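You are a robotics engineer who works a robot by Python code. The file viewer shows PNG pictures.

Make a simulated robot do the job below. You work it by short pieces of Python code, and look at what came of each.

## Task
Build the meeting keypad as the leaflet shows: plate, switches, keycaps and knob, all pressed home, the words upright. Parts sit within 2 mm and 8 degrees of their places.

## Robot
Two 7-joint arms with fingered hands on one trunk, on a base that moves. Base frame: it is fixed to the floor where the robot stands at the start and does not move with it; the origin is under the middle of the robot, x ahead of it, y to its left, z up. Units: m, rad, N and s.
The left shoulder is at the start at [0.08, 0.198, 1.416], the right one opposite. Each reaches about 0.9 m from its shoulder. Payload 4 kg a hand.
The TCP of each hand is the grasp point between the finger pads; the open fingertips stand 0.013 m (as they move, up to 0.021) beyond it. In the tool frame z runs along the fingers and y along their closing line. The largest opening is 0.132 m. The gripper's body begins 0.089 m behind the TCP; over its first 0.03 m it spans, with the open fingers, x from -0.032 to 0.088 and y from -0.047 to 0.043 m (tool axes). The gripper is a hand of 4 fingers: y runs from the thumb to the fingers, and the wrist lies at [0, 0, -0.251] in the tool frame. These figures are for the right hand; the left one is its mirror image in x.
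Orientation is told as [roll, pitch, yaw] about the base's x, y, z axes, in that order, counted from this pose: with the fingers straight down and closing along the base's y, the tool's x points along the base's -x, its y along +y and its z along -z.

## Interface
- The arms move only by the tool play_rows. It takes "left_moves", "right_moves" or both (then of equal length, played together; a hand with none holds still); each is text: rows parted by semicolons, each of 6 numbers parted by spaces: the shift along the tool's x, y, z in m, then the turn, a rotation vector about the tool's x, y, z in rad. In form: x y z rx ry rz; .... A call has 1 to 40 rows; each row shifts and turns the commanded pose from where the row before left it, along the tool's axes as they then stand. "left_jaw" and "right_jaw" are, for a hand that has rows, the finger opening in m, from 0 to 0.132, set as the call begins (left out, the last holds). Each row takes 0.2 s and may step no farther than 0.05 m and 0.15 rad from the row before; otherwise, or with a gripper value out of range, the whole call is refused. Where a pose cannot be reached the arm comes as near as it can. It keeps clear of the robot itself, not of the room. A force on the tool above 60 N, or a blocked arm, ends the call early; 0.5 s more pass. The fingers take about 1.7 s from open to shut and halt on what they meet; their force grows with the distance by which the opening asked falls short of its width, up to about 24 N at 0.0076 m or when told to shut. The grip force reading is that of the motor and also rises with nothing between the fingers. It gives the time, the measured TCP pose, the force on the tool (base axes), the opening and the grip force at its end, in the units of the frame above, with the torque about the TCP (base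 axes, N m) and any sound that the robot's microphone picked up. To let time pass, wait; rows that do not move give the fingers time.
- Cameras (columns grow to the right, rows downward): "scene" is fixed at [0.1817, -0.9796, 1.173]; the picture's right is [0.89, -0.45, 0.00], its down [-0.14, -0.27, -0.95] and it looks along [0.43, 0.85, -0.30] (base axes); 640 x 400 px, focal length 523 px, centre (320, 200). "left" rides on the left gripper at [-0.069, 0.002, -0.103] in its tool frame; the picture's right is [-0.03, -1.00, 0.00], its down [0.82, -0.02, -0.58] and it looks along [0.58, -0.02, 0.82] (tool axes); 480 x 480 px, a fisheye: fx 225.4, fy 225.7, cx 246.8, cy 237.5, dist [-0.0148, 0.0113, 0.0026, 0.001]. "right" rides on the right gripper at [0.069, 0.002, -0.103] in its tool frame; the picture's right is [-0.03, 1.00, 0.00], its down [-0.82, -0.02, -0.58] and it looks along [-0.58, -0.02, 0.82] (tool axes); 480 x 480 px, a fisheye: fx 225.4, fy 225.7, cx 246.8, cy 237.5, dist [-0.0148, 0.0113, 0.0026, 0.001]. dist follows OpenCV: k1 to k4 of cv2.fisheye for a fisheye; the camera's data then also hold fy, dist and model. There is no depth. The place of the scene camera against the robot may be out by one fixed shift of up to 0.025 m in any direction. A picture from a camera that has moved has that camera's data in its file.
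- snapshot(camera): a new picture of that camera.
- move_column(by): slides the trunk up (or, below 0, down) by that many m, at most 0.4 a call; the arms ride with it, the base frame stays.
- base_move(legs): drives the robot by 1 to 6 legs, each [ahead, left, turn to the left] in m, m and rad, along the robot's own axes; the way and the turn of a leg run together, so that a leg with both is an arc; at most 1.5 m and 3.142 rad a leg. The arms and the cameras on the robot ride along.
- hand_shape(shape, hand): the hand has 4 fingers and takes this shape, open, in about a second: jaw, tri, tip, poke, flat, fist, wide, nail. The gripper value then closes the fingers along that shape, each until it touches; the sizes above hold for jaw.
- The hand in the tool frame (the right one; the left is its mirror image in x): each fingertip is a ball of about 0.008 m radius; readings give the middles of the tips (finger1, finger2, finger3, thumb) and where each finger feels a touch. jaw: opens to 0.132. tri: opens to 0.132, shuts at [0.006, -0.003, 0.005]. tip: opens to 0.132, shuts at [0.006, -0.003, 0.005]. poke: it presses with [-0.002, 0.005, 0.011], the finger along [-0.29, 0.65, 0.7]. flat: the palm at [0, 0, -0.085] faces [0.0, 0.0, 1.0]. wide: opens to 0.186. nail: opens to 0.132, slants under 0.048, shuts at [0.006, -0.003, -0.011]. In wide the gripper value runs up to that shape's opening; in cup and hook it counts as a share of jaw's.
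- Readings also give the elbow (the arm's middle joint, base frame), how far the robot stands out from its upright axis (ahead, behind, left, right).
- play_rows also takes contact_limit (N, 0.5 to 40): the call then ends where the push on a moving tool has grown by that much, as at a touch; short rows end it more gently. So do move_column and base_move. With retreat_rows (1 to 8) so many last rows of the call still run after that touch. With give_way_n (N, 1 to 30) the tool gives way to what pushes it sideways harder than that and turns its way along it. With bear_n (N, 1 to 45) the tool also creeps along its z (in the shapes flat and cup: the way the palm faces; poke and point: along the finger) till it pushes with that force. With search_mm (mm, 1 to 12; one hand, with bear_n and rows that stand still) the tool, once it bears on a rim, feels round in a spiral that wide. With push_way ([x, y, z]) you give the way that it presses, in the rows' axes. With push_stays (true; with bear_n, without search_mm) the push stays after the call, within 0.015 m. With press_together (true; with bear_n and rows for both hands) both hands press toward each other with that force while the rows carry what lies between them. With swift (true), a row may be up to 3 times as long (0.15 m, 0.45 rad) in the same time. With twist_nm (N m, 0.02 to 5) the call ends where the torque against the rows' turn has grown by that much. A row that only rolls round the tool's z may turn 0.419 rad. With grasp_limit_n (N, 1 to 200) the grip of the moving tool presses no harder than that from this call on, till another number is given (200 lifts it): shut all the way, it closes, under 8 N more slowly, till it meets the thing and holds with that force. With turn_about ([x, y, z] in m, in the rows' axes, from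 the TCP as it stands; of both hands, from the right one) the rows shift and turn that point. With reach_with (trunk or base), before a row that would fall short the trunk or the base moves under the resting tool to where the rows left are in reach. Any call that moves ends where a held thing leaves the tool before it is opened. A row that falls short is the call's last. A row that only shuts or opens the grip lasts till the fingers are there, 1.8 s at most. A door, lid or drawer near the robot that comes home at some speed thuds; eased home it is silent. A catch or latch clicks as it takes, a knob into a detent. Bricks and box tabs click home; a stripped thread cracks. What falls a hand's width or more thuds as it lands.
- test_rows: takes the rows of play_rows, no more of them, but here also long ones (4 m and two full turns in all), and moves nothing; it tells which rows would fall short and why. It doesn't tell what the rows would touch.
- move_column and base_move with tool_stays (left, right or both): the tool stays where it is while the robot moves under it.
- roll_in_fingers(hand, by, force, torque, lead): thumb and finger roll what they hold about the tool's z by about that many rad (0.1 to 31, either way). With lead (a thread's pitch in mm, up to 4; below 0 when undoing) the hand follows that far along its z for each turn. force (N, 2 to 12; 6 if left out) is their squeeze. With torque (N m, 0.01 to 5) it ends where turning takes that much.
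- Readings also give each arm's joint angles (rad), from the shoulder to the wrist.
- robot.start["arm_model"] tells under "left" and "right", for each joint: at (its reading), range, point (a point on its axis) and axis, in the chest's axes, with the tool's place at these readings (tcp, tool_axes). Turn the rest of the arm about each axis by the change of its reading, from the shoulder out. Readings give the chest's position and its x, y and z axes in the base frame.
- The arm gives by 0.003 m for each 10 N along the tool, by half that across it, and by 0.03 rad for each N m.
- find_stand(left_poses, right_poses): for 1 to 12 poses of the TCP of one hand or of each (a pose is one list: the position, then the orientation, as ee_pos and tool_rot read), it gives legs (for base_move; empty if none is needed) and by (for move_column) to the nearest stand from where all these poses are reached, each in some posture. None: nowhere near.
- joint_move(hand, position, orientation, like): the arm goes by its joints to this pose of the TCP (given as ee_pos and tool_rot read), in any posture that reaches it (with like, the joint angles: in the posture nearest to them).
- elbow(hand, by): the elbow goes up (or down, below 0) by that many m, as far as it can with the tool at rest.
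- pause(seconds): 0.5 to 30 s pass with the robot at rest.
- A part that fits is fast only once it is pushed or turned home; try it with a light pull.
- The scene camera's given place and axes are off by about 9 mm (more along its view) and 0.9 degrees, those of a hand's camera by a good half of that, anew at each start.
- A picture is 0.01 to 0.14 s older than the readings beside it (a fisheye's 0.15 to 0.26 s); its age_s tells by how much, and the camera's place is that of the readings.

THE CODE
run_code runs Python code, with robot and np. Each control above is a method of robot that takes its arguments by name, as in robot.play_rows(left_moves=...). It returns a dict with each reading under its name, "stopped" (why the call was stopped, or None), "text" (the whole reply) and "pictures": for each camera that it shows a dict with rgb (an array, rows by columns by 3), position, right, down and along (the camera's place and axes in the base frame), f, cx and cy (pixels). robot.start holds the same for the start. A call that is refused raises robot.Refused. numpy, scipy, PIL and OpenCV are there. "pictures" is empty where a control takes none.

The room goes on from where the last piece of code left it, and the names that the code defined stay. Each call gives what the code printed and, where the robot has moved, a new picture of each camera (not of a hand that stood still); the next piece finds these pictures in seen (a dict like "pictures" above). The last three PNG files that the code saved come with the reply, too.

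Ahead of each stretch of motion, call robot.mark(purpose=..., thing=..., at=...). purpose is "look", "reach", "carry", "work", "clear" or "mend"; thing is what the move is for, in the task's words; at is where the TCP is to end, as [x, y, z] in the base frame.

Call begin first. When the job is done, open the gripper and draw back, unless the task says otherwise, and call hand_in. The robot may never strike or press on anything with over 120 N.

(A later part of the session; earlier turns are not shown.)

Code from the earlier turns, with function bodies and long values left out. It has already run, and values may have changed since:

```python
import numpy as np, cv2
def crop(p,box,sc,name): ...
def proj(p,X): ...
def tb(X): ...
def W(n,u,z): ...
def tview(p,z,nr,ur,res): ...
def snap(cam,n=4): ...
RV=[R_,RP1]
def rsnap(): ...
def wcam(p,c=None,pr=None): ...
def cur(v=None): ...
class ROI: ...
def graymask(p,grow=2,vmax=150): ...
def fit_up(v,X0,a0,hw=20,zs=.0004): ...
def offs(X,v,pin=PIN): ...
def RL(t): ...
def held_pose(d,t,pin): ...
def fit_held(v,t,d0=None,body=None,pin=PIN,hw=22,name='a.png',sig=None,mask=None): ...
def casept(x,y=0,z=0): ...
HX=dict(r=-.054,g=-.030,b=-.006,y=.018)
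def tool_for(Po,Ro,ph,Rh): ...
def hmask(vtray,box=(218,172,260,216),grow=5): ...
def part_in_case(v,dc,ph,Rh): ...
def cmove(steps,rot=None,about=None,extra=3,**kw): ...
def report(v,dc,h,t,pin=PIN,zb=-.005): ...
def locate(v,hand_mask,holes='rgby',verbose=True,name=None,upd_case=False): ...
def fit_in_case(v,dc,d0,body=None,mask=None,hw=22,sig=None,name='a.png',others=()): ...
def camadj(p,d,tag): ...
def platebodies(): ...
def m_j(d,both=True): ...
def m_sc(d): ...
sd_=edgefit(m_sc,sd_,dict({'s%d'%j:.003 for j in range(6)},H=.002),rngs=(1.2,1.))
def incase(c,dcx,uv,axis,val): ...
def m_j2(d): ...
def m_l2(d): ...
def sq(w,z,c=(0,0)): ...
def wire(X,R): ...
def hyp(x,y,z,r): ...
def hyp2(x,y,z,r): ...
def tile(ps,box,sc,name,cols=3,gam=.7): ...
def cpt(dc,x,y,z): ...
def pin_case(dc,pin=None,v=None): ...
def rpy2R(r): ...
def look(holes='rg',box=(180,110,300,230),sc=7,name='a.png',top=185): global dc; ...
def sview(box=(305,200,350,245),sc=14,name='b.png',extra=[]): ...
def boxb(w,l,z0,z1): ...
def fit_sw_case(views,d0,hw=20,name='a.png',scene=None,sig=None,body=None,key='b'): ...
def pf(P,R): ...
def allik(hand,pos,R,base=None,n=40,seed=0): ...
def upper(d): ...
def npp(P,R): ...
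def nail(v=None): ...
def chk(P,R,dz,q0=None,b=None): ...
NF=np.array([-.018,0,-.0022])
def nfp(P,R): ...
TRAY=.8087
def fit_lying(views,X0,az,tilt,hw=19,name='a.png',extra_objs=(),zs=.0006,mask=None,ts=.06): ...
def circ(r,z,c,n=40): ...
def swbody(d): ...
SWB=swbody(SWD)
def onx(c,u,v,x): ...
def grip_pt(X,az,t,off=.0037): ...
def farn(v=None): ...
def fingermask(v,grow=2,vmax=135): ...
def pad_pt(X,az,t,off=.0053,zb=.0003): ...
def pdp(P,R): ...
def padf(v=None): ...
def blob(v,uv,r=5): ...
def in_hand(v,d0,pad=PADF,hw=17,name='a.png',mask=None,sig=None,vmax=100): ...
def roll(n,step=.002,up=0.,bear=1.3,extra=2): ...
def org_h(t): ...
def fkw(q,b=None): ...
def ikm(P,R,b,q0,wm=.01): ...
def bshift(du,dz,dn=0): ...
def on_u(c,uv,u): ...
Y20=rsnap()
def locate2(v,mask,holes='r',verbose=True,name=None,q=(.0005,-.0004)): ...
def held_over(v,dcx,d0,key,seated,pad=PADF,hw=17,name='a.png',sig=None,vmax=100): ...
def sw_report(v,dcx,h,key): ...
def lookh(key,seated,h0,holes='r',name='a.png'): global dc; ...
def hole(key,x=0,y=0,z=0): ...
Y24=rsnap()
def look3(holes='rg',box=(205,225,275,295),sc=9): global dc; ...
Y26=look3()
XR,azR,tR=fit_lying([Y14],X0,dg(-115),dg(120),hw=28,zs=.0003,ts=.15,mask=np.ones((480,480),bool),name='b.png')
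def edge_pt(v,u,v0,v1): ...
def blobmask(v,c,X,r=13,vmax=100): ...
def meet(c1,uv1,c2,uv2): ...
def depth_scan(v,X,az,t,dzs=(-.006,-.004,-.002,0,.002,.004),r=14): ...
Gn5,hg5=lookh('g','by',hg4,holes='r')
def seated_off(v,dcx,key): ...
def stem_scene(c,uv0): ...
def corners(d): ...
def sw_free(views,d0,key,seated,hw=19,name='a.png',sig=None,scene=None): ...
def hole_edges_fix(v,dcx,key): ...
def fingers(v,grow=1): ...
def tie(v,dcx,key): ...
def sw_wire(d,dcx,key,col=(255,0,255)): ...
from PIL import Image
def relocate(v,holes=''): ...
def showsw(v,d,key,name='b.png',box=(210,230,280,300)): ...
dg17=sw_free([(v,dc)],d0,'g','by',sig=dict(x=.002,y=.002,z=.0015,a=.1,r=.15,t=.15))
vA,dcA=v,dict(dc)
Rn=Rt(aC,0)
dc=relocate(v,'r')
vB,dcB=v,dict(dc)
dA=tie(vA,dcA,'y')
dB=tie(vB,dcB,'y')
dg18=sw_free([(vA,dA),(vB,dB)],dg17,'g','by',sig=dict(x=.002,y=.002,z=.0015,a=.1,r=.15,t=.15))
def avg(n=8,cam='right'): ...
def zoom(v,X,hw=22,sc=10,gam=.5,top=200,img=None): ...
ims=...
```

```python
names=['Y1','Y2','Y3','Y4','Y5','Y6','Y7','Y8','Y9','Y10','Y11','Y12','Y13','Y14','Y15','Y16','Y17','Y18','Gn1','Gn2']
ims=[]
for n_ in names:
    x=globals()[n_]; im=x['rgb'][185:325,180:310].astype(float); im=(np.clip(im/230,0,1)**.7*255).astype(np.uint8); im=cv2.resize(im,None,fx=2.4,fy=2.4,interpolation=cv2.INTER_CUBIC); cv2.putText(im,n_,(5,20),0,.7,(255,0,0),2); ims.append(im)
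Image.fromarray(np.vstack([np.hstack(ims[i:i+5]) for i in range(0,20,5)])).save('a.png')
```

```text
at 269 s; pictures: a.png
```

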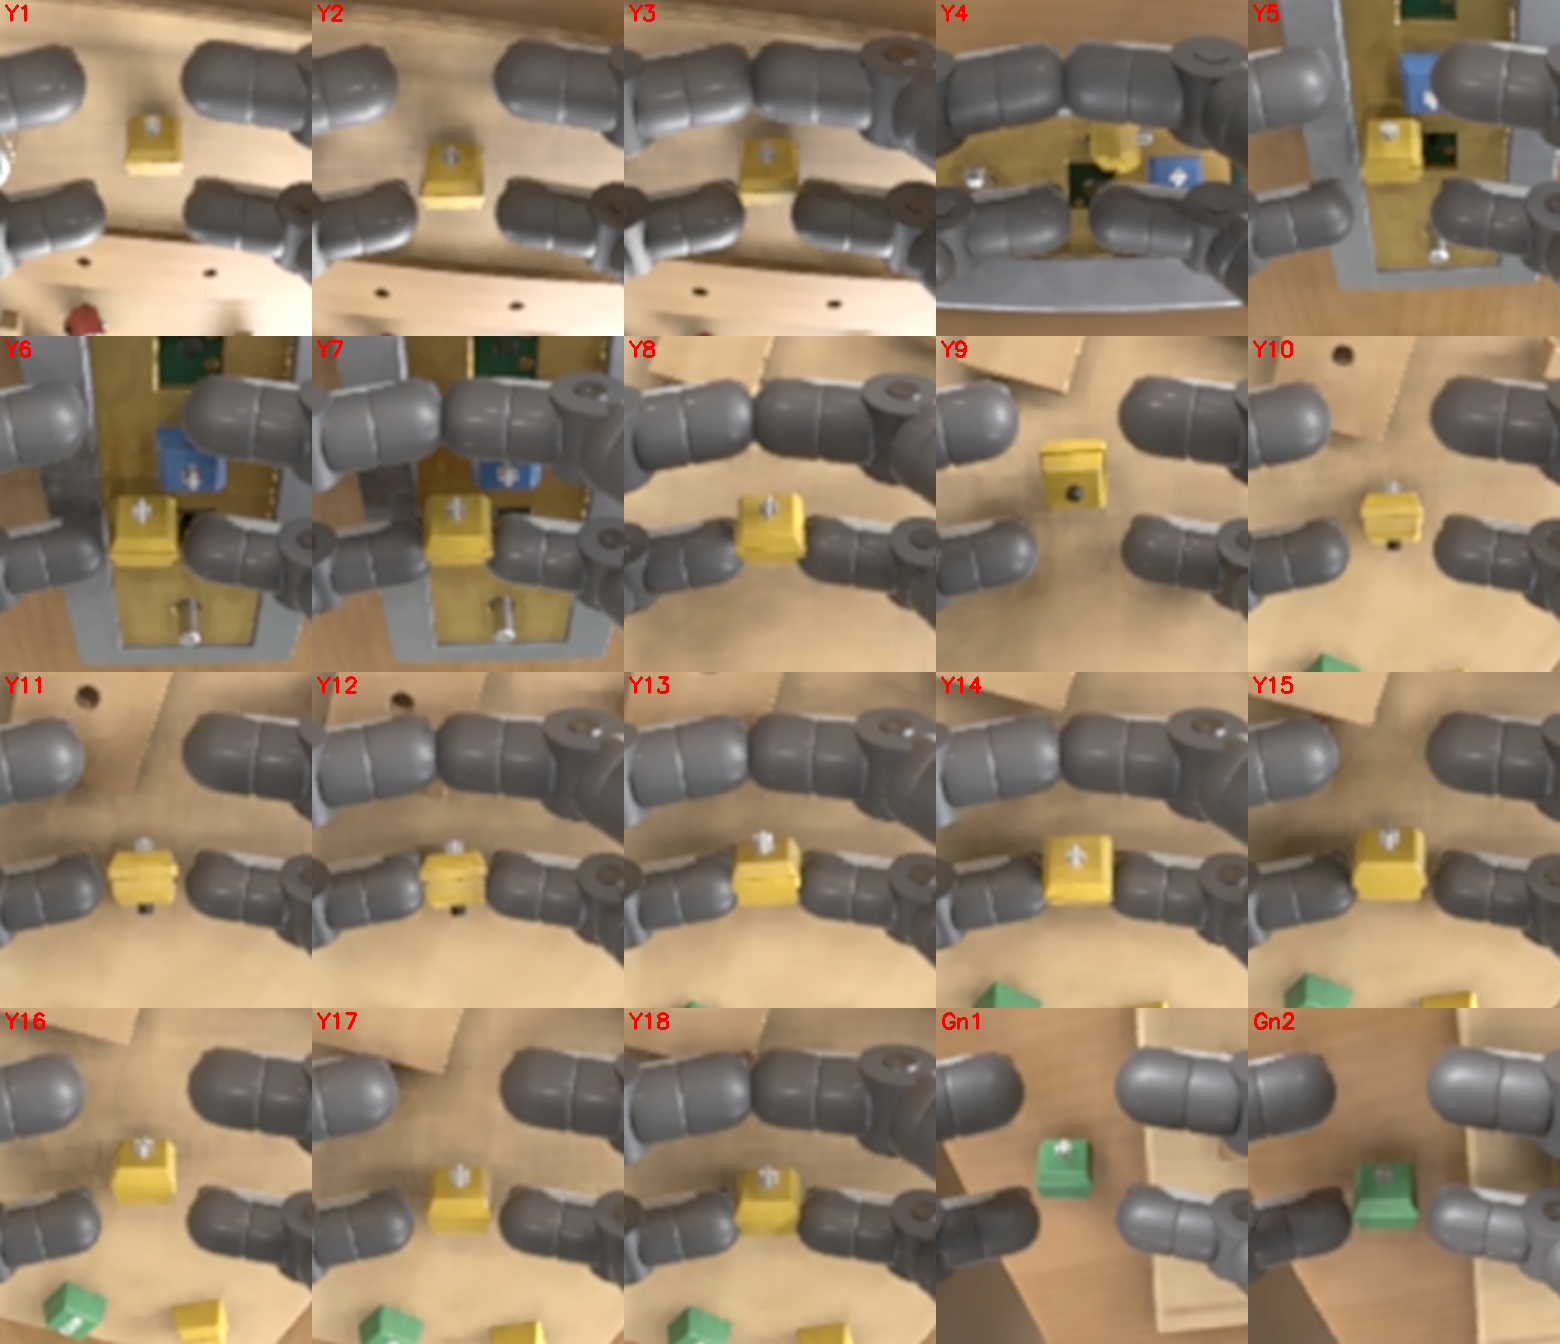

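```python
dc=dB
robot.mark(purpose='work',thing='green switch',at=nfp(cpt(dc,HX['g']+.001,-.0023,.010),Rn)[0].round(4).tolist())
r=cmove([[.0009,-.0001,0],[.0008,-.0001,0],[0,0,-.001],[0,0,-.001],[0,0,-.001],[0,0,-.001],[0,.0003,-.001],[0,.0005,-.001],[0,.0005,-.001],[0,.0004,-.001]],extra=2,right_jaw=.0024,contact_limit=1.5)
v=rsnap(); dc=relocate(v,''); dc=tie(v,dc,'y'); print(pin_case(dc,NF,v),v['tips'][1:3]*1e3)
dg19=sw_free([(v,dc)],dg18,'g','by',sig=dict(x=.001,y=.002,z=.002,a=.1,r=.15,t=.15)); showsw(v,dg19,'g',box=(205,225,285,305))
```

```text
t 271.6 pinch [ 0.6254 -0.0286  0.831 ] rot [0.004, 0.002, 1.323] F [0.5, 0.6, 0.4] mean None w 0.0 g 4.7 q7 -0.709
  | stopped in row 6 (right hand): the force on the tool changed by as much as was asked; the commanded pose now lies on the row's line, as far along as the tool got
n 36 of 36 rms px 0.24 cx=607.73(0.08) cy=-137.08(0.13) cz=823.15(0.20) ca=1322.41(1.17) cr=-0.24(2.94) cp=-0.69(2.36) qx=0.50(0.20) qy=-0.40(0.20)
it 4 rms 4.4 x=0.55(0.12) y=0.24(0.06)
[-28.9073  -1.6552  14.9718] [[-17.5   5.9 -10. ]
 [-19.   -6.3 -11.5]]
it 6 rms 2.6 x=0.98(0.26) y=-0.95(0.13) z=6.05(0.31) a=-6.17(17.38) r=233.08(17.14) t=15.68(22.26)
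deg a,r,t [-0.4 13.4  0.9]
bottom [[-5.4, -5.7, -0.9], [-5.3, 6.5, 2.0], [7.2, 6.4, 1.8], [7.1, -5.7, -1.1]]
chamfer [[-6.0, -6.6, 0.4], [-5.9, 6.8, 3.6], [7.9, 6.7, 3.4], [7.8, -6.7, 0.2]]
band [[-6.8, -8.3, 3.8], [-6.7, 6.8, 7.3], [8.8, 6.7, 7.1], [8.7, -8.4, 3.5]]
top [[-4.7, -7.8, 10.5], [-4.6, 3.3, 13.1], [6.8, 3.2, 12.9], [6.7, -7.9, 10.3]]
at 272 s; pictures: scene, right, a.png, b.png
```

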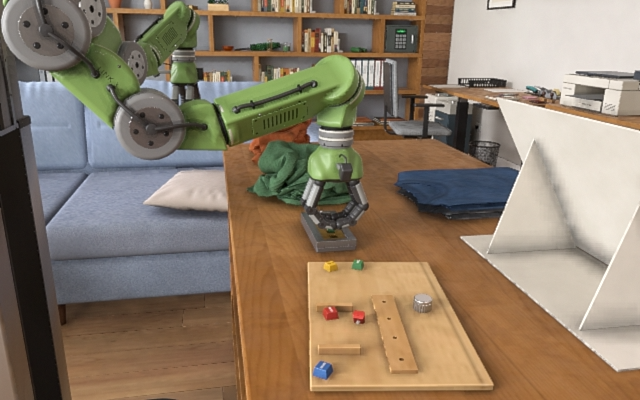

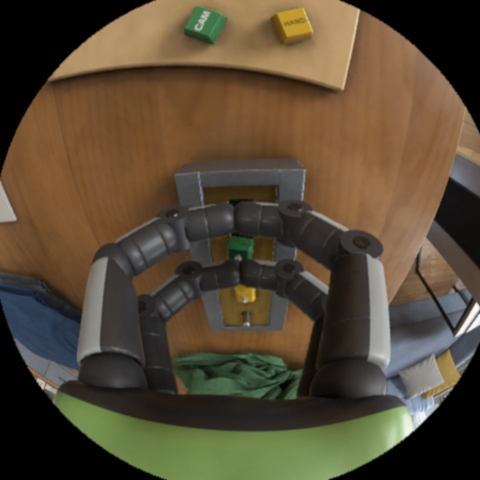

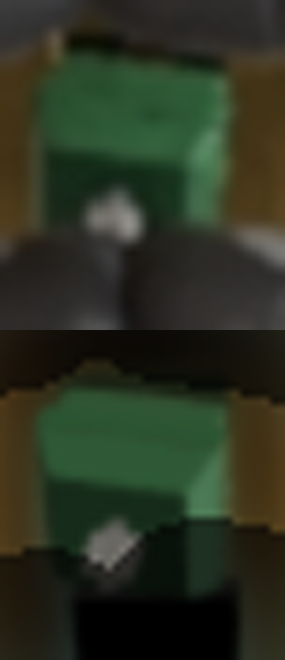

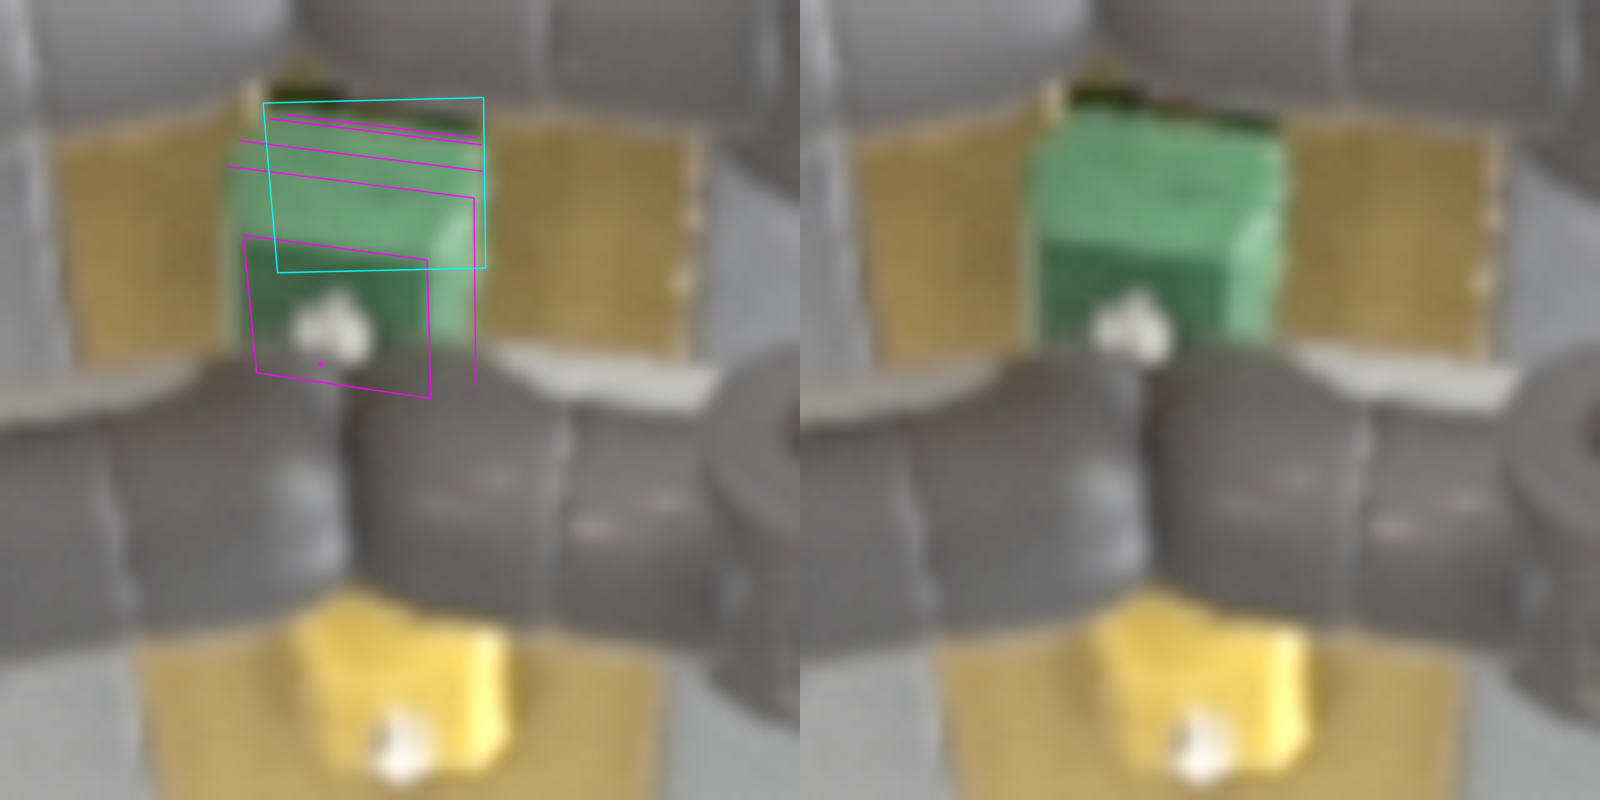

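```python
r=cmove([[0,0,0],[0,0,0],[0,0,0],[0,0,0],[0,-.0003,-.001],[0,0,-.001],[0,0,-.001],[0,.0003,-.001],[0,.0005,-.001],[0,.0005,-.001],[0,.0004,-.001]],extra=2,right_jaw=.0033,contact_limit=2.5)
v=rsnap(); dc=relocate(v,''); dc=tie(v,dc,'y'); print(pin_case(dc,NF,v),v['tips'][1:3]*1e3)
dg20=sw_free([(v,dc)],dg18,'g','by',sig=dict(x=.0006,y=.002,z=.002,a=.1,r=.15,t=.15)); showsw(v,dg20,'g',box=(205,225,285,305))
```

```text
t 274.8 pinch [ 0.6243 -0.0284  0.8267] rot [0.004, 0.002, 1.323] F [1.2, -0.6, 0.6] mean None w 0.0031 g 0.1 q7 -0.695
  | stopped in row 12 (right hand): the force on the tool changed by as much as was asked; the commanded pose now lies on the row's line, as far along as the tool got
n 37 of 37 rms px 0.22 cx=608.34(0.08) cy=-136.88(0.18) cz=823.82(0.23) ca=1323.12(1.76) cr=-0.16(2.93) cp=0.11(2.85) qx=0.50(0.20) qy=-0.40(0.20)
it 2 rms 6.2 x=-0.23(0.09) y=0.24(0.04)
[-28.2398  -0.0109  10.0729] [[-18.7   9.8 -11.2]
 [-18.1 -10.2 -11.2]]
it 6 rms 3.7 x=0.66(0.25) y=0.40(0.12) z=5.55(0.31) a=7.37(14.97) r=96.66(18.40) t=65.91(24.76)
deg a,r,t [0.4 5.5 3.8]
bottom [[-5.9, -5.3, -0.4], [-6.0, 7.1, 0.9], [6.5, 7.2, 0.0], [6.5, -5.2, -1.2]]
chamfer [[-6.5, -6.1, 1.1], [-6.5, 7.6, 2.4], [7.2, 7.8, 1.5], [7.3, -6.0, 0.2]]
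band [[-7.1, -7.3, 4.7], [-7.1, 8.1, 6.2], [8.3, 8.3, 5.1], [8.4, -7.2, 3.6]]
top [[-4.6, -5.9, 11.1], [-4.7, 5.5, 12.2], [6.7, 5.6, 11.5], [6.8, -5.8, 10.4]]
at 275 s; pictures: scene, right, a.png, b.png
```

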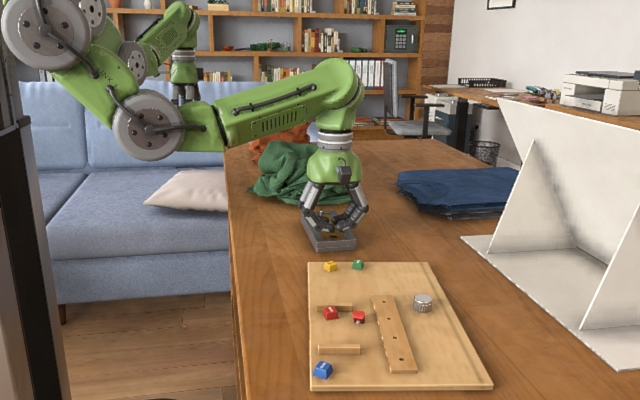

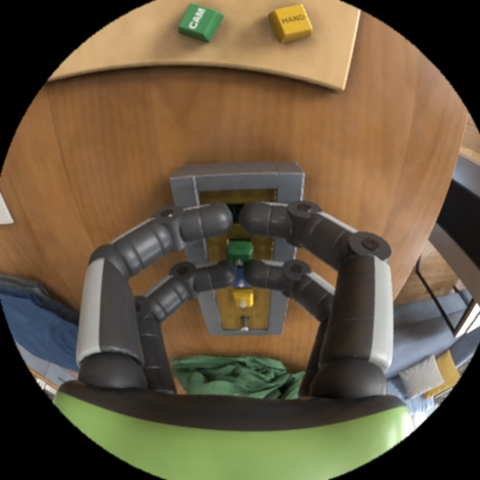

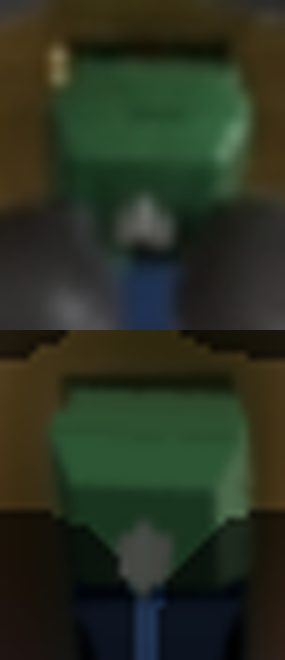

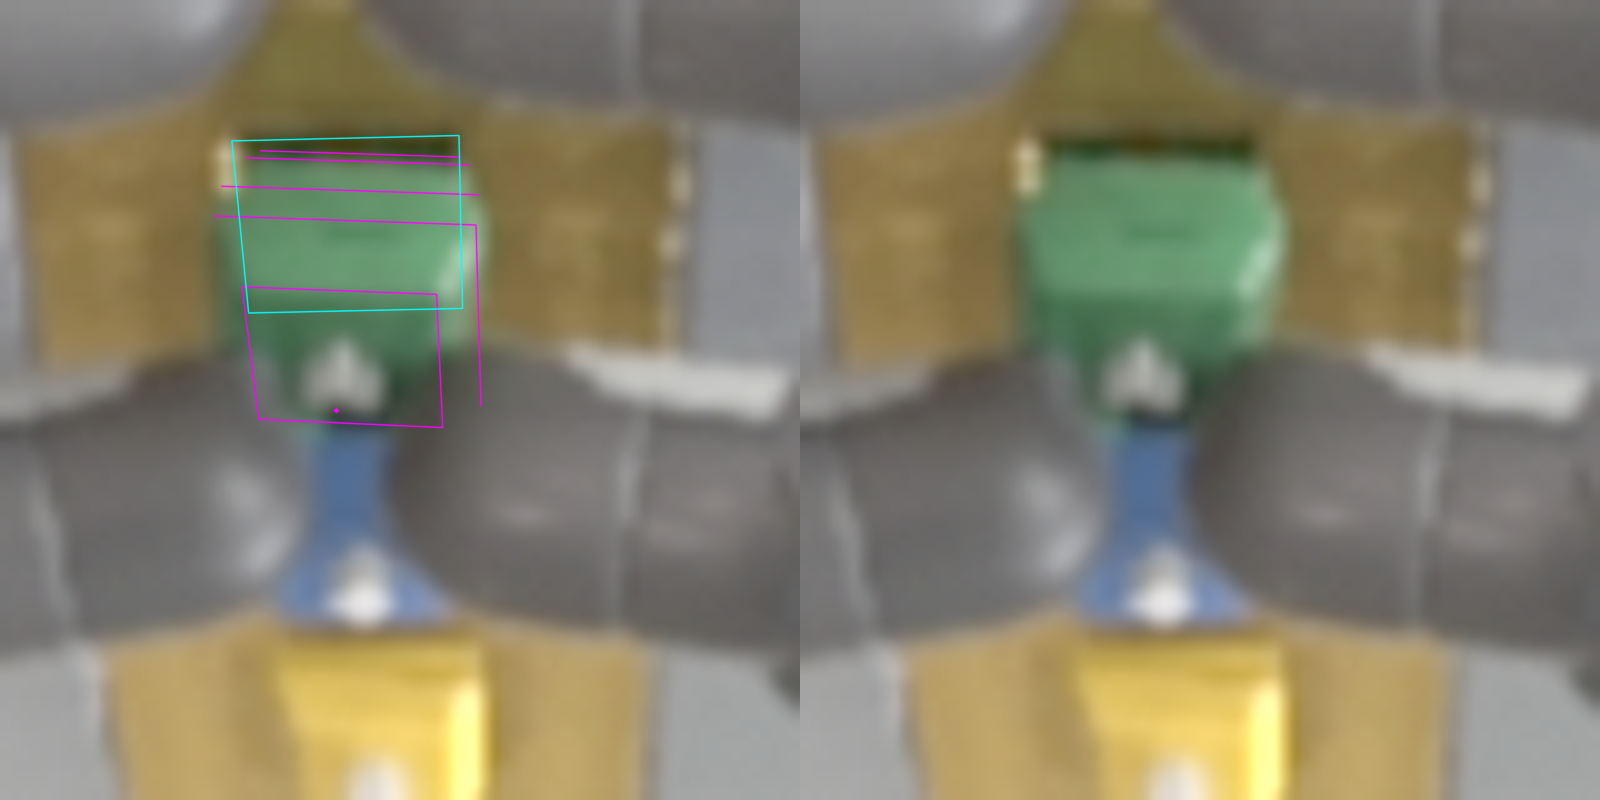

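```python
robot.mark(purpose='work',thing='green switch',at=nfp(cpt(dc,HX['g']+.0005,-.0004,.004),Rn)[0].round(4).tolist())
r=cmove([[-.0003,-.0001,0],[-.0003,-.0001,0]],extra=6,bear_n=16)
v=rsnap(); dc=relocate(v,''); dc=tie(v,dc,'y'); print(pin_case(dc,NF,v),v['tips'][1:3]*1e3)
dg21=sw_free([(v,dc)],dict(dg20,z=.001,r=0,t=0,x=0,y=0),'g','by',sig=dict(x=.0004,y=.002,z=.003,a=.1,r=.15,t=.05)); showsw(v,dg21,'g',box=(205,225,285,305))
```

```text
t 276.9 pinch [ 0.6252 -0.0287  0.8228] rot [-0.004, -0.007, 1.323] F [-4.3, -1.4, 18.0] mean [-1.59, -1.4, 15.72] w 0.0023 g 0.1 q7 -0.677
  | right_touch: [-, [-0.0146, 0.007, -0.0039], [-0.0138, -0.0042, -0.003], -]
n 37 of 38 rms px 0.22 cx=607.55(0.16) cy=-137.29(0.19) cz=824.13(0.22) ca=1323.85(3.54) cr=-0.55(2.95) cp=0.76(2.92) qx=0.50(0.20) qy=-0.40(0.20)
it 1 rms 5.8 x=-0.04(0.10) y=0.04(0.05)
[-28.3046  -1.2347   6.1333] [[-19.    9.6 -10.8]
 [-18.3  -8.9 -10.5]]
it 6 rms 2.2 x=0.30(0.25) y=0.83(0.14) z=3.57(0.39) a=53.39(16.42) r=96.80(19.13) t=32.28(28.18)
deg a,r,t [3.1 5.5 1.8]
bottom [[-5.8, -5.2, -2.6], [-6.5, 7.2, -1.3], [6.0, 7.9, -1.8], [6.6, -4.5, -3.0]]
chamfer [[-6.4, -6.0, -1.2], [-7.1, 7.7, 0.2], [6.7, 8.5, -0.3], [7.4, -5.2, -1.6]]
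band [[-7.1, -7.2, 2.4], [-7.9, 8.2, 3.9], [7.6, 9.0, 3.4], [8.4, -6.4, 1.9]]
top [[-4.9, -5.7, 9.0], [-5.5, 5.6, 10.1], [5.9, 6.3, 9.7], [6.5, -5.1, 8.6]]
at 277 s; pictures: scene, right, a.png, b.png
```

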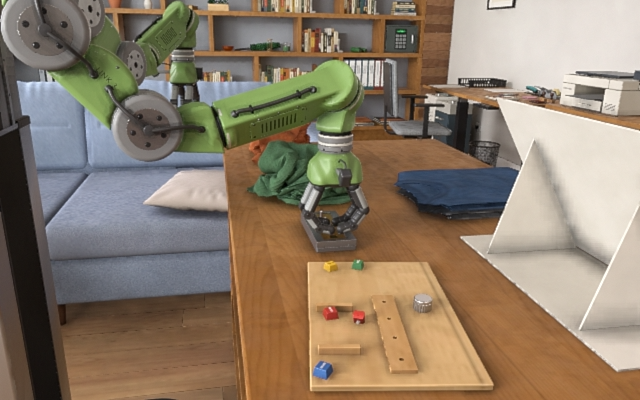

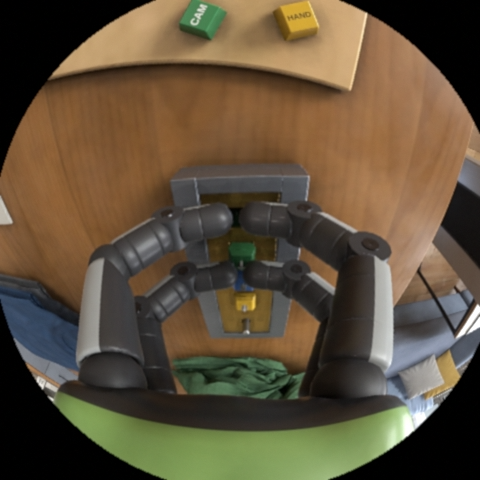

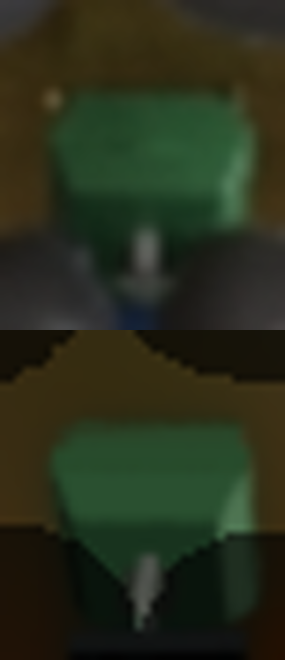

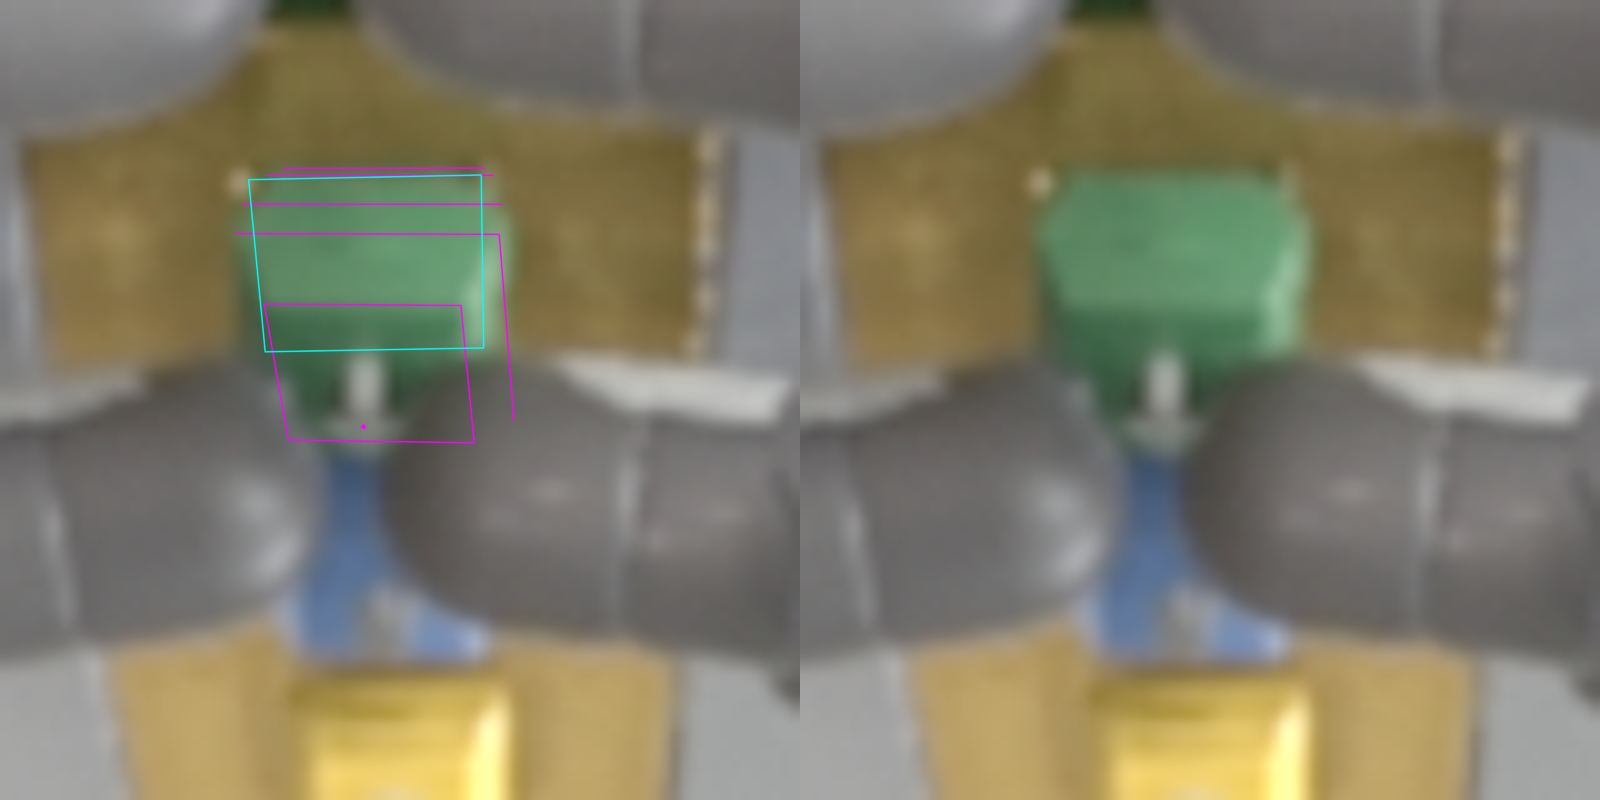

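```python
r=cmove([[-.0002,.0005,0],[-.0002,.0005,0],[0,.0004,0]],extra=6,bear_n=18)
v=rsnap(); dc=relocate(v,''); dc=tie(v,dc,'y'); print(pin_case(dc,NF,v),v['tips'][1:3]*1e3)
dg22=sw_free([(v,dc)],dict(dg20,z=.001,r=0,t=0,x=0,y=0),'g','by',sig=dict(x=.0004,y=.002,z=.003,a=.1,r=.15,t=.05)); showsw(v,dg22,'g',box=(205,225,285,305))
```

```text
t 278.9 pinch [ 0.6252 -0.0294  0.8189] rot [-0.004, -0.006, 1.324] F [-1.2, 0.6, 17.8] mean [-0.48, 0.66, 16.19] w 0.0035 g 0.2 q7 -0.663
  | right_touch: [-, [-0.0173, 0.0062, -0.0048], [-0.0169, -0.0052, -0.0041], -]
  | heard: snap
n 38 of 38 rms px 0.26 cx=607.53(0.16) cy=-137.61(0.19) cz=823.96(0.22) ca=1314.95(3.78) cr=-0.41(2.96) cp=1.68(2.92) qx=0.50(0.20) qy=-0.40(0.20)
it 1 rms 6.2 x=0.06(0.09) y=0.07(0.05)
[-28.7584  -1.5065   2.3302] [[-18.1   9.5 -11.3]
 [-17.3  -8.6 -11.4]]
it 2 rms 1.7 x=0.49(0.27) y=0.10(0.18) z=0.14(0.39) a=42.61(19.59) r=52.53(21.61) t=-50.17(32.32)
deg a,r,t [ 2.4  3.  -2.9]
bottom [[-5.2, -6.1, -6.2], [-5.7, 6.4, -5.6], [6.7, 6.9, -5.0], [7.3, -5.6, -5.6]]
chamfer [[-5.9, -6.8, -4.9], [-6.5, 6.9, -4.1], [7.3, 7.5, -3.4], [7.9, -6.3, -4.2]]
band [[-6.9, -7.9, -1.3], [-7.6, 7.6, -0.5], [7.9, 8.2, 0.3], [8.6, -7.3, -0.5]]
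top [[-5.2, -6.1, 5.3], [-5.7, 5.2, 5.9], [5.7, 5.7, 6.5], [6.2, -5.7, 5.9]]
at 279 s; pictures: scene, right, a.png, b.png
```

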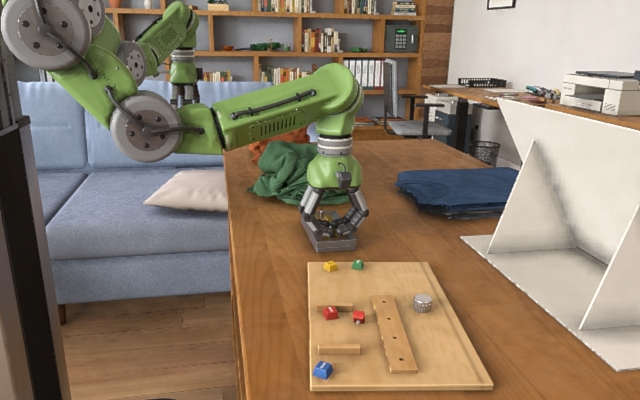

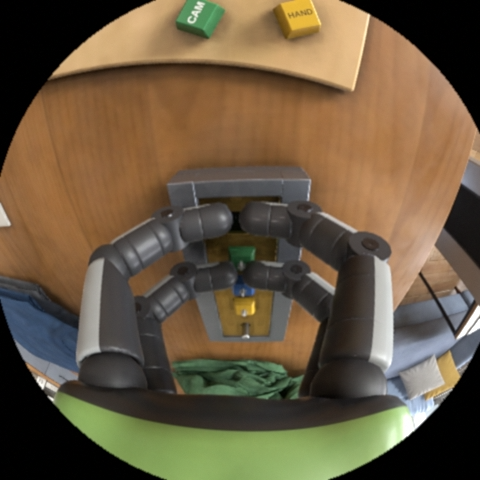

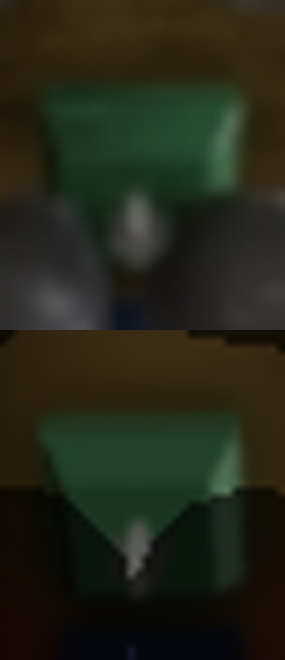

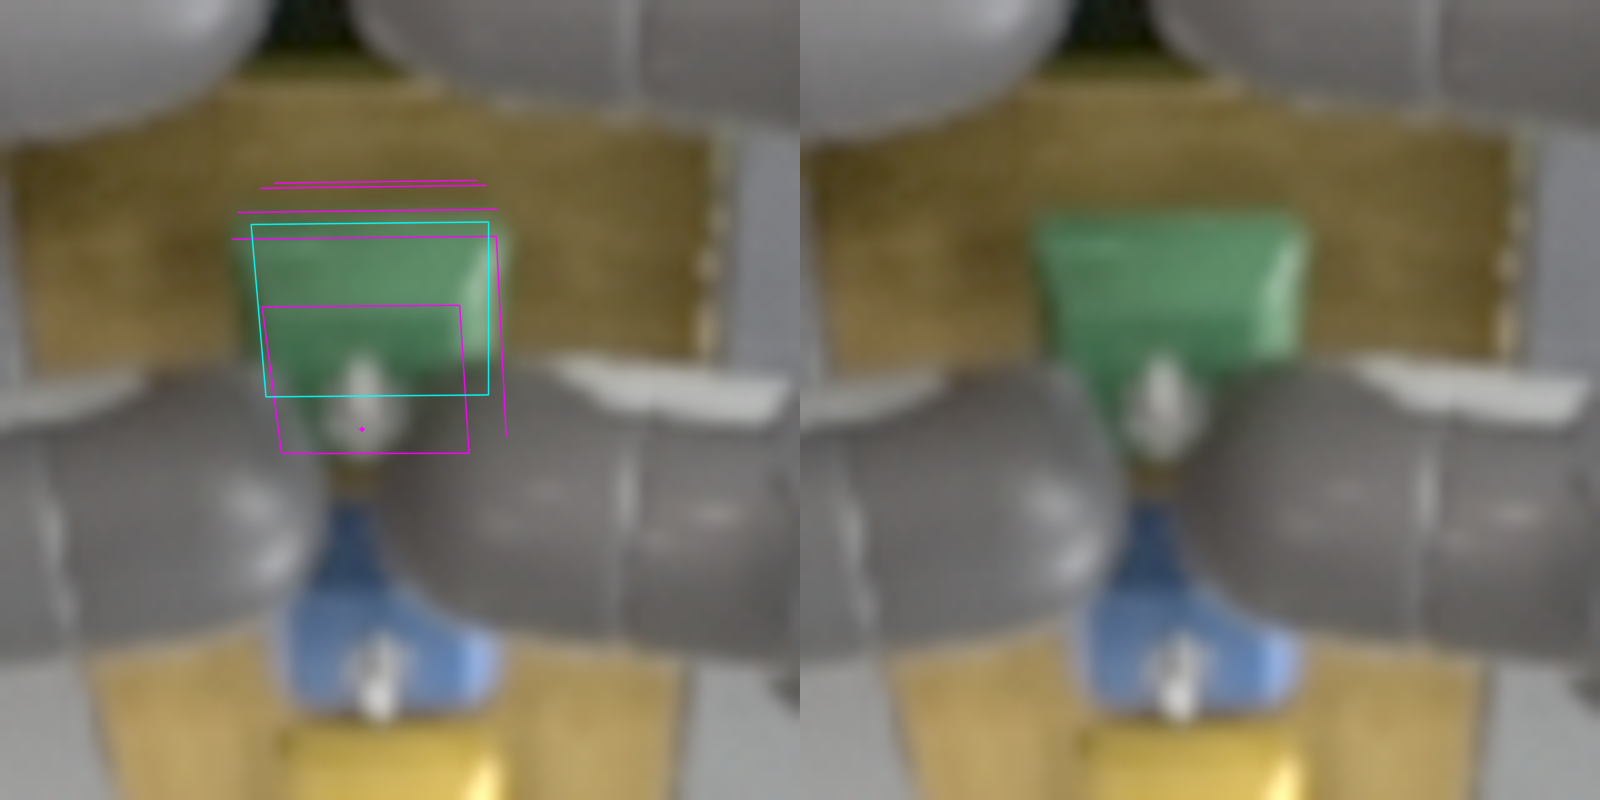

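```python
print([k for k in dir(ROI) if not k.startswith('__')])
s=snap('scene',8); sc_=camadj(s,sd_,'s')
crop(s,(295,250,505,400),6,'a.png')
im=tview(sc_,TRAY+.004,(.52,.78),(-.30,.08),.0004); Image.fromarray(im).save('b.png')
```

```text
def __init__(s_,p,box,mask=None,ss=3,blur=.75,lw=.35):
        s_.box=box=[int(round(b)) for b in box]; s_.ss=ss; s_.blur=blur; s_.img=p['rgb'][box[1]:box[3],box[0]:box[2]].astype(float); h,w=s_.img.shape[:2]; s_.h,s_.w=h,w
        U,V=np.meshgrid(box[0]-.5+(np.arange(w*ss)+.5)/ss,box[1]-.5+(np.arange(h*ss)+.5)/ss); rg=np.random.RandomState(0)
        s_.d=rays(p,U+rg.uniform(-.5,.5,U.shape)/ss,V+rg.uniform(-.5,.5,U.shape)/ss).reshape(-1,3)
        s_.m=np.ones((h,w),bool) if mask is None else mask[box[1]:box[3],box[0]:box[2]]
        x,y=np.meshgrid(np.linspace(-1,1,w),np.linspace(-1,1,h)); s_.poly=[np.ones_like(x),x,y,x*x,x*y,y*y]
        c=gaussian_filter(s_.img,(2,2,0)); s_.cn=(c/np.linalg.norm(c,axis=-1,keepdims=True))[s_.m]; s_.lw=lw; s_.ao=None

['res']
at 279 s; pictures: a.png, b.png
```

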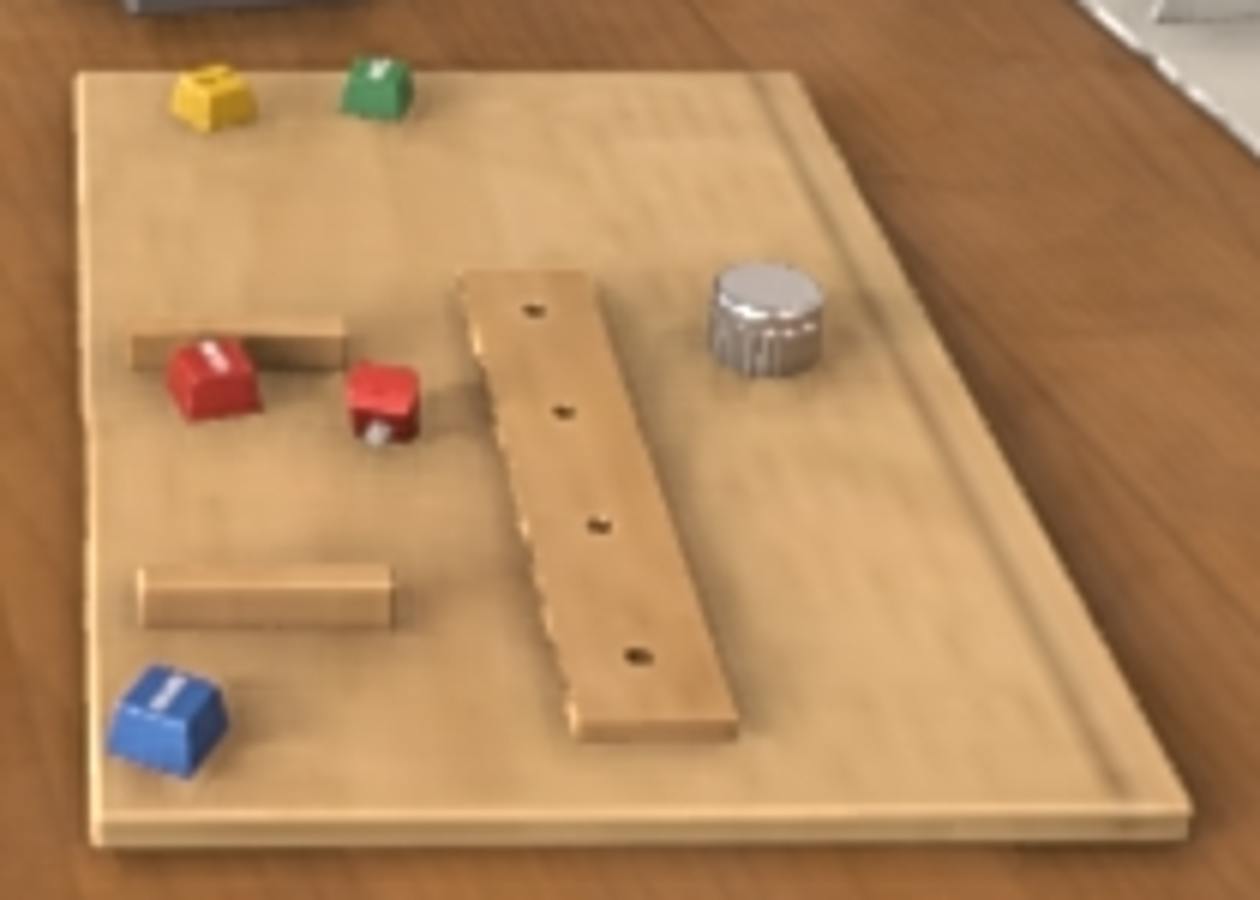

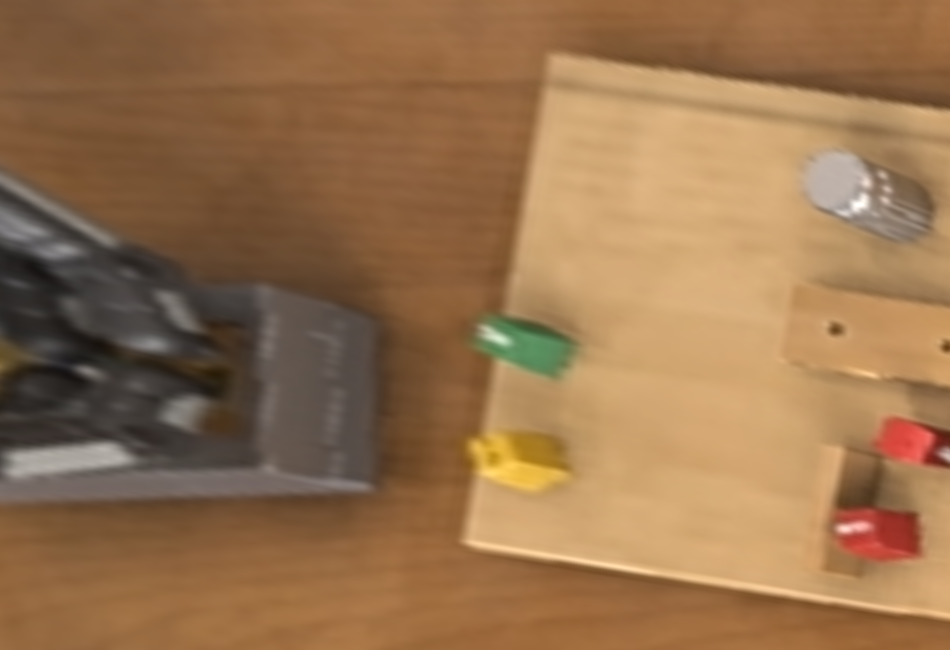

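```python
im=tview(sc_,TRAY+.004,(.53,.68),(-.40,-.22),.00015)
Image.fromarray(im).save('b.png')
for nm in ['Y1','Y14','Y15','Y16','Y19','Gn4','K3']:
    x=globals()[nm]; c=wcam(x,None,cur(x)); print(nm,tb(c['position']),proj(c,XR))
```

```text
Y1 [ 0.7871 -0.3235  0.9327] [213.1208 320.5655]
Y14 [ 0.6341 -0.268   0.916 ] [331.2821  87.6304]
Y15 [ 0.6358 -0.2791  0.908 ] [339.2334  90.7143]
Y16 [ 0.6363 -0.2822  0.9201] [328.6906  97.5731]
Y19 [ 0.6263 -0.1275  0.9653] [300.6586 -19.5899]
Gn4 [ 0.5578 -0.4039  0.9427] [415.1622 184.3936]
K3 [ 0.6987 -0.3203  0.9193] [403.1639 193.7951]
at 279 s; pictures: b.png
```

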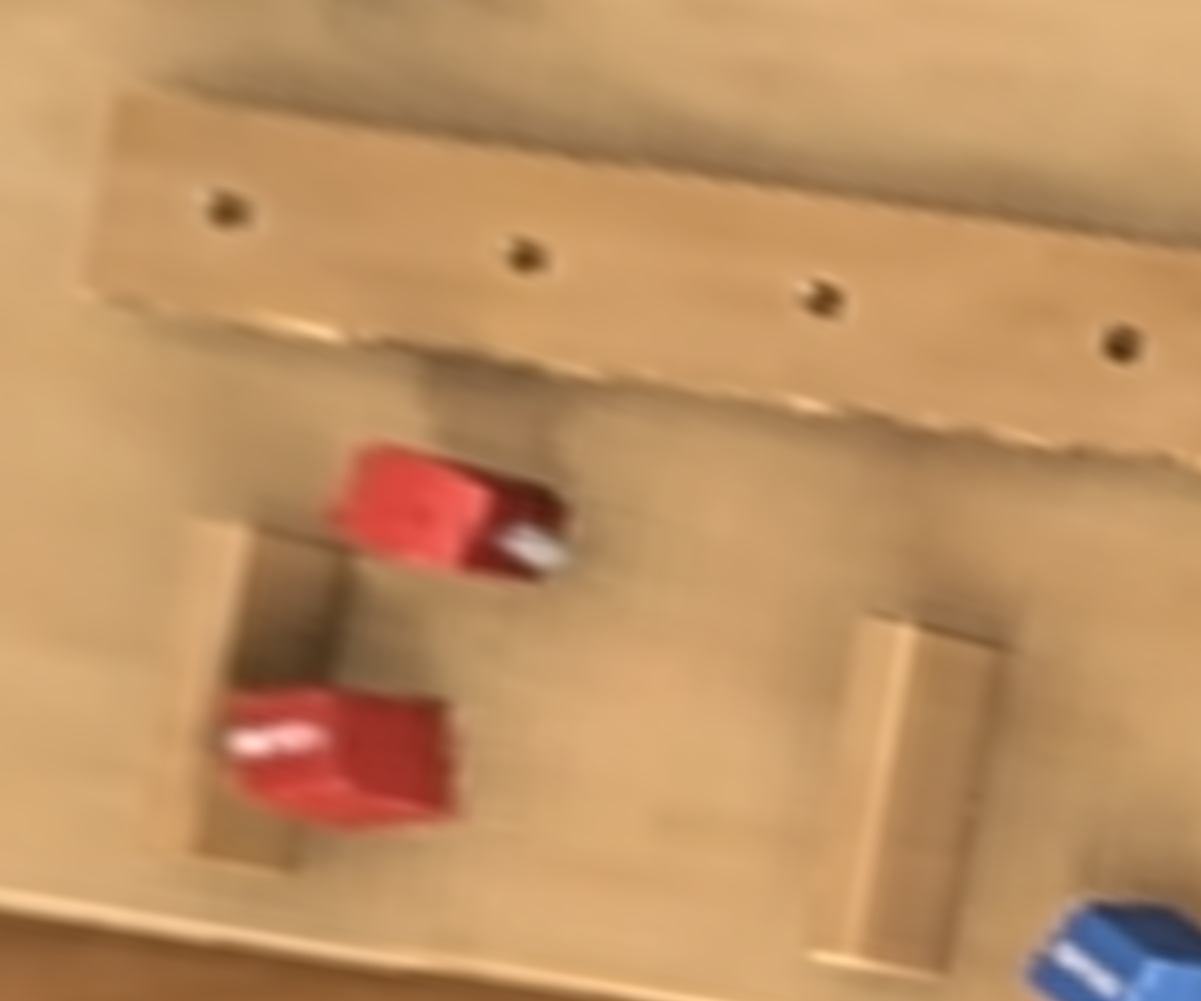

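```python
CAP0={'y':W(.595,-.128,TRAY),'g':W(.646,-.133,TRAY),'r':W(.567,-.283,TRAY),'b':W(.535,-.39,TRAY)}
cand={k:[] for k in CAP0}
for i,x in enumerate(RV):
    try: c=wcam(x,None,cur(x))
    except Exception as e: continue
    for k,X in CAP0.items():
        uv=proj(c,X+[0,0,.005]); dist=np.linalg.norm(X-c['position']); r_=np.hypot(*(uv-[247,238]))
        if r_<222 and dist<.2 and 15<uv[1]<385 and 15<uv[0]<465:
            im=x['rgb'][int(uv[1])-3:int(uv[1])+4,int(uv[0])-3:int(uv[0])+4].reshape(-1,3).astype(float); m=im.mean(0); sat=(m.max()-m.min())/m.max()
            if sat>.35: cand[k].append((i,round(dist,3),int(r_)))
for k in cand: print(k,cand[k])
rows=[]
for k in 'ygrb':
    L=sorted([c for c in cand[k] if c[0]>=40],key=lambda c:c[1])[:7]; ims=[]
    for i,_,_ in L:
        im=zoom(RV[i],CAP0[k]+[0,0,.005],27,4,gam=.8,top=240); cv2.putText(im,str(i),(3,18),0,.6,(0,0,255),2); ims.append(im)
    while len(ims)<7: ims.append(np.zeros((216,216,3),np.uint8))
    rows.append(np.hstack(ims))
Image.fromarray(np.vstack(rows)).save('a.png')
```

```text
y [(2, np.float64(0.166), 156), (3, np.float64(0.117), 178), (4, np.float64(0.107), 179), (5, np.float64(0.107), 179), (6, np.float64(0.107), 172), (7, np.float64(0.107), 172), (8, np.float64(0.14), 159), (56, np.float64(0.163), 132), (57, np.float64(0.156), 139), (61, np.float64(0.195), 103), (62, np.float64(0.181), 96), (63, np.float64(0.185), 90), (64, np.float64(0.195), 80), (65, np.float64(0.194), 90), (66, np.float64(0.194), 89), (67, np.float64(0.16), 83), (87, np.float64(0.166), 186), (88, np.float64(0.166), 186), (89, np.float64(0.161), 193), (90, np.float64(0.157), 196), (91, np.float64(0.158), 195), (92, np.float64(0.14), 218)]
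g [(2, np.float64(0.175), 99), (4, np.float64(0.118), 105), (5, np.float64(0.118), 105), (6, np.float64(0.12), 101), (7, np.float64(0.12), 102), (8, np.float64(0.15), 95), (56, np.float64(0.162), 123), (57, np.float64(0.154), 129), (59, np.float64(0.192), 105), (60, np.float64(0.194), 105), (61, np.float64(0.186), 100), (62, np.float64(0.173), 95), (63, np.float64(0.177), 90), (64, np.float64(0.187), 80), (65, np.float64(0.185), 88), (66, np.float64(0.186), 89), (67, np.float64(0.158), 88)]
r [(2, np.float64(0.196), 189), (8, np.float64(0.177), 204), (18, np.float64(0.171), 122), (19, np.float64(0.144), 124), (20, np.float64(0.142), 123), (21, np.float64(0.16), 128), (22, np.float64(0.16), 128), (23, np.float64(0.143), 177), (24, np.float64(0.129), 179), (25, np.float64(0.128), 181), (26, np.float64(0.135), 179), (27, np.float64(0.135), 179), (46, np.float64(0.199), 135), (47, np.float64(0.182), 159), (48, np.float64(0.176), 183), (56, np.float64(0.174), 125), (57, np.float64(0.169), 131), (58, np.float64(0.144), 136), (59, np.float64(0.132), 149), (60, np.float64(0.133), 148), (61, np.float64(0.131), 159), (62, np.float64(0.127), 179), (63, np.float64(0.121), 182), (64, np.float64(0.131), 170), (65, np.float64(0.126), 170), (66, np.float64(0.125), 169), (78, np.float64(0.181), 203)]
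b [(75, np.float64(0.13), 171), (77, np.float64(0.111), 194)]
at 279 s; pictures: a.png
```

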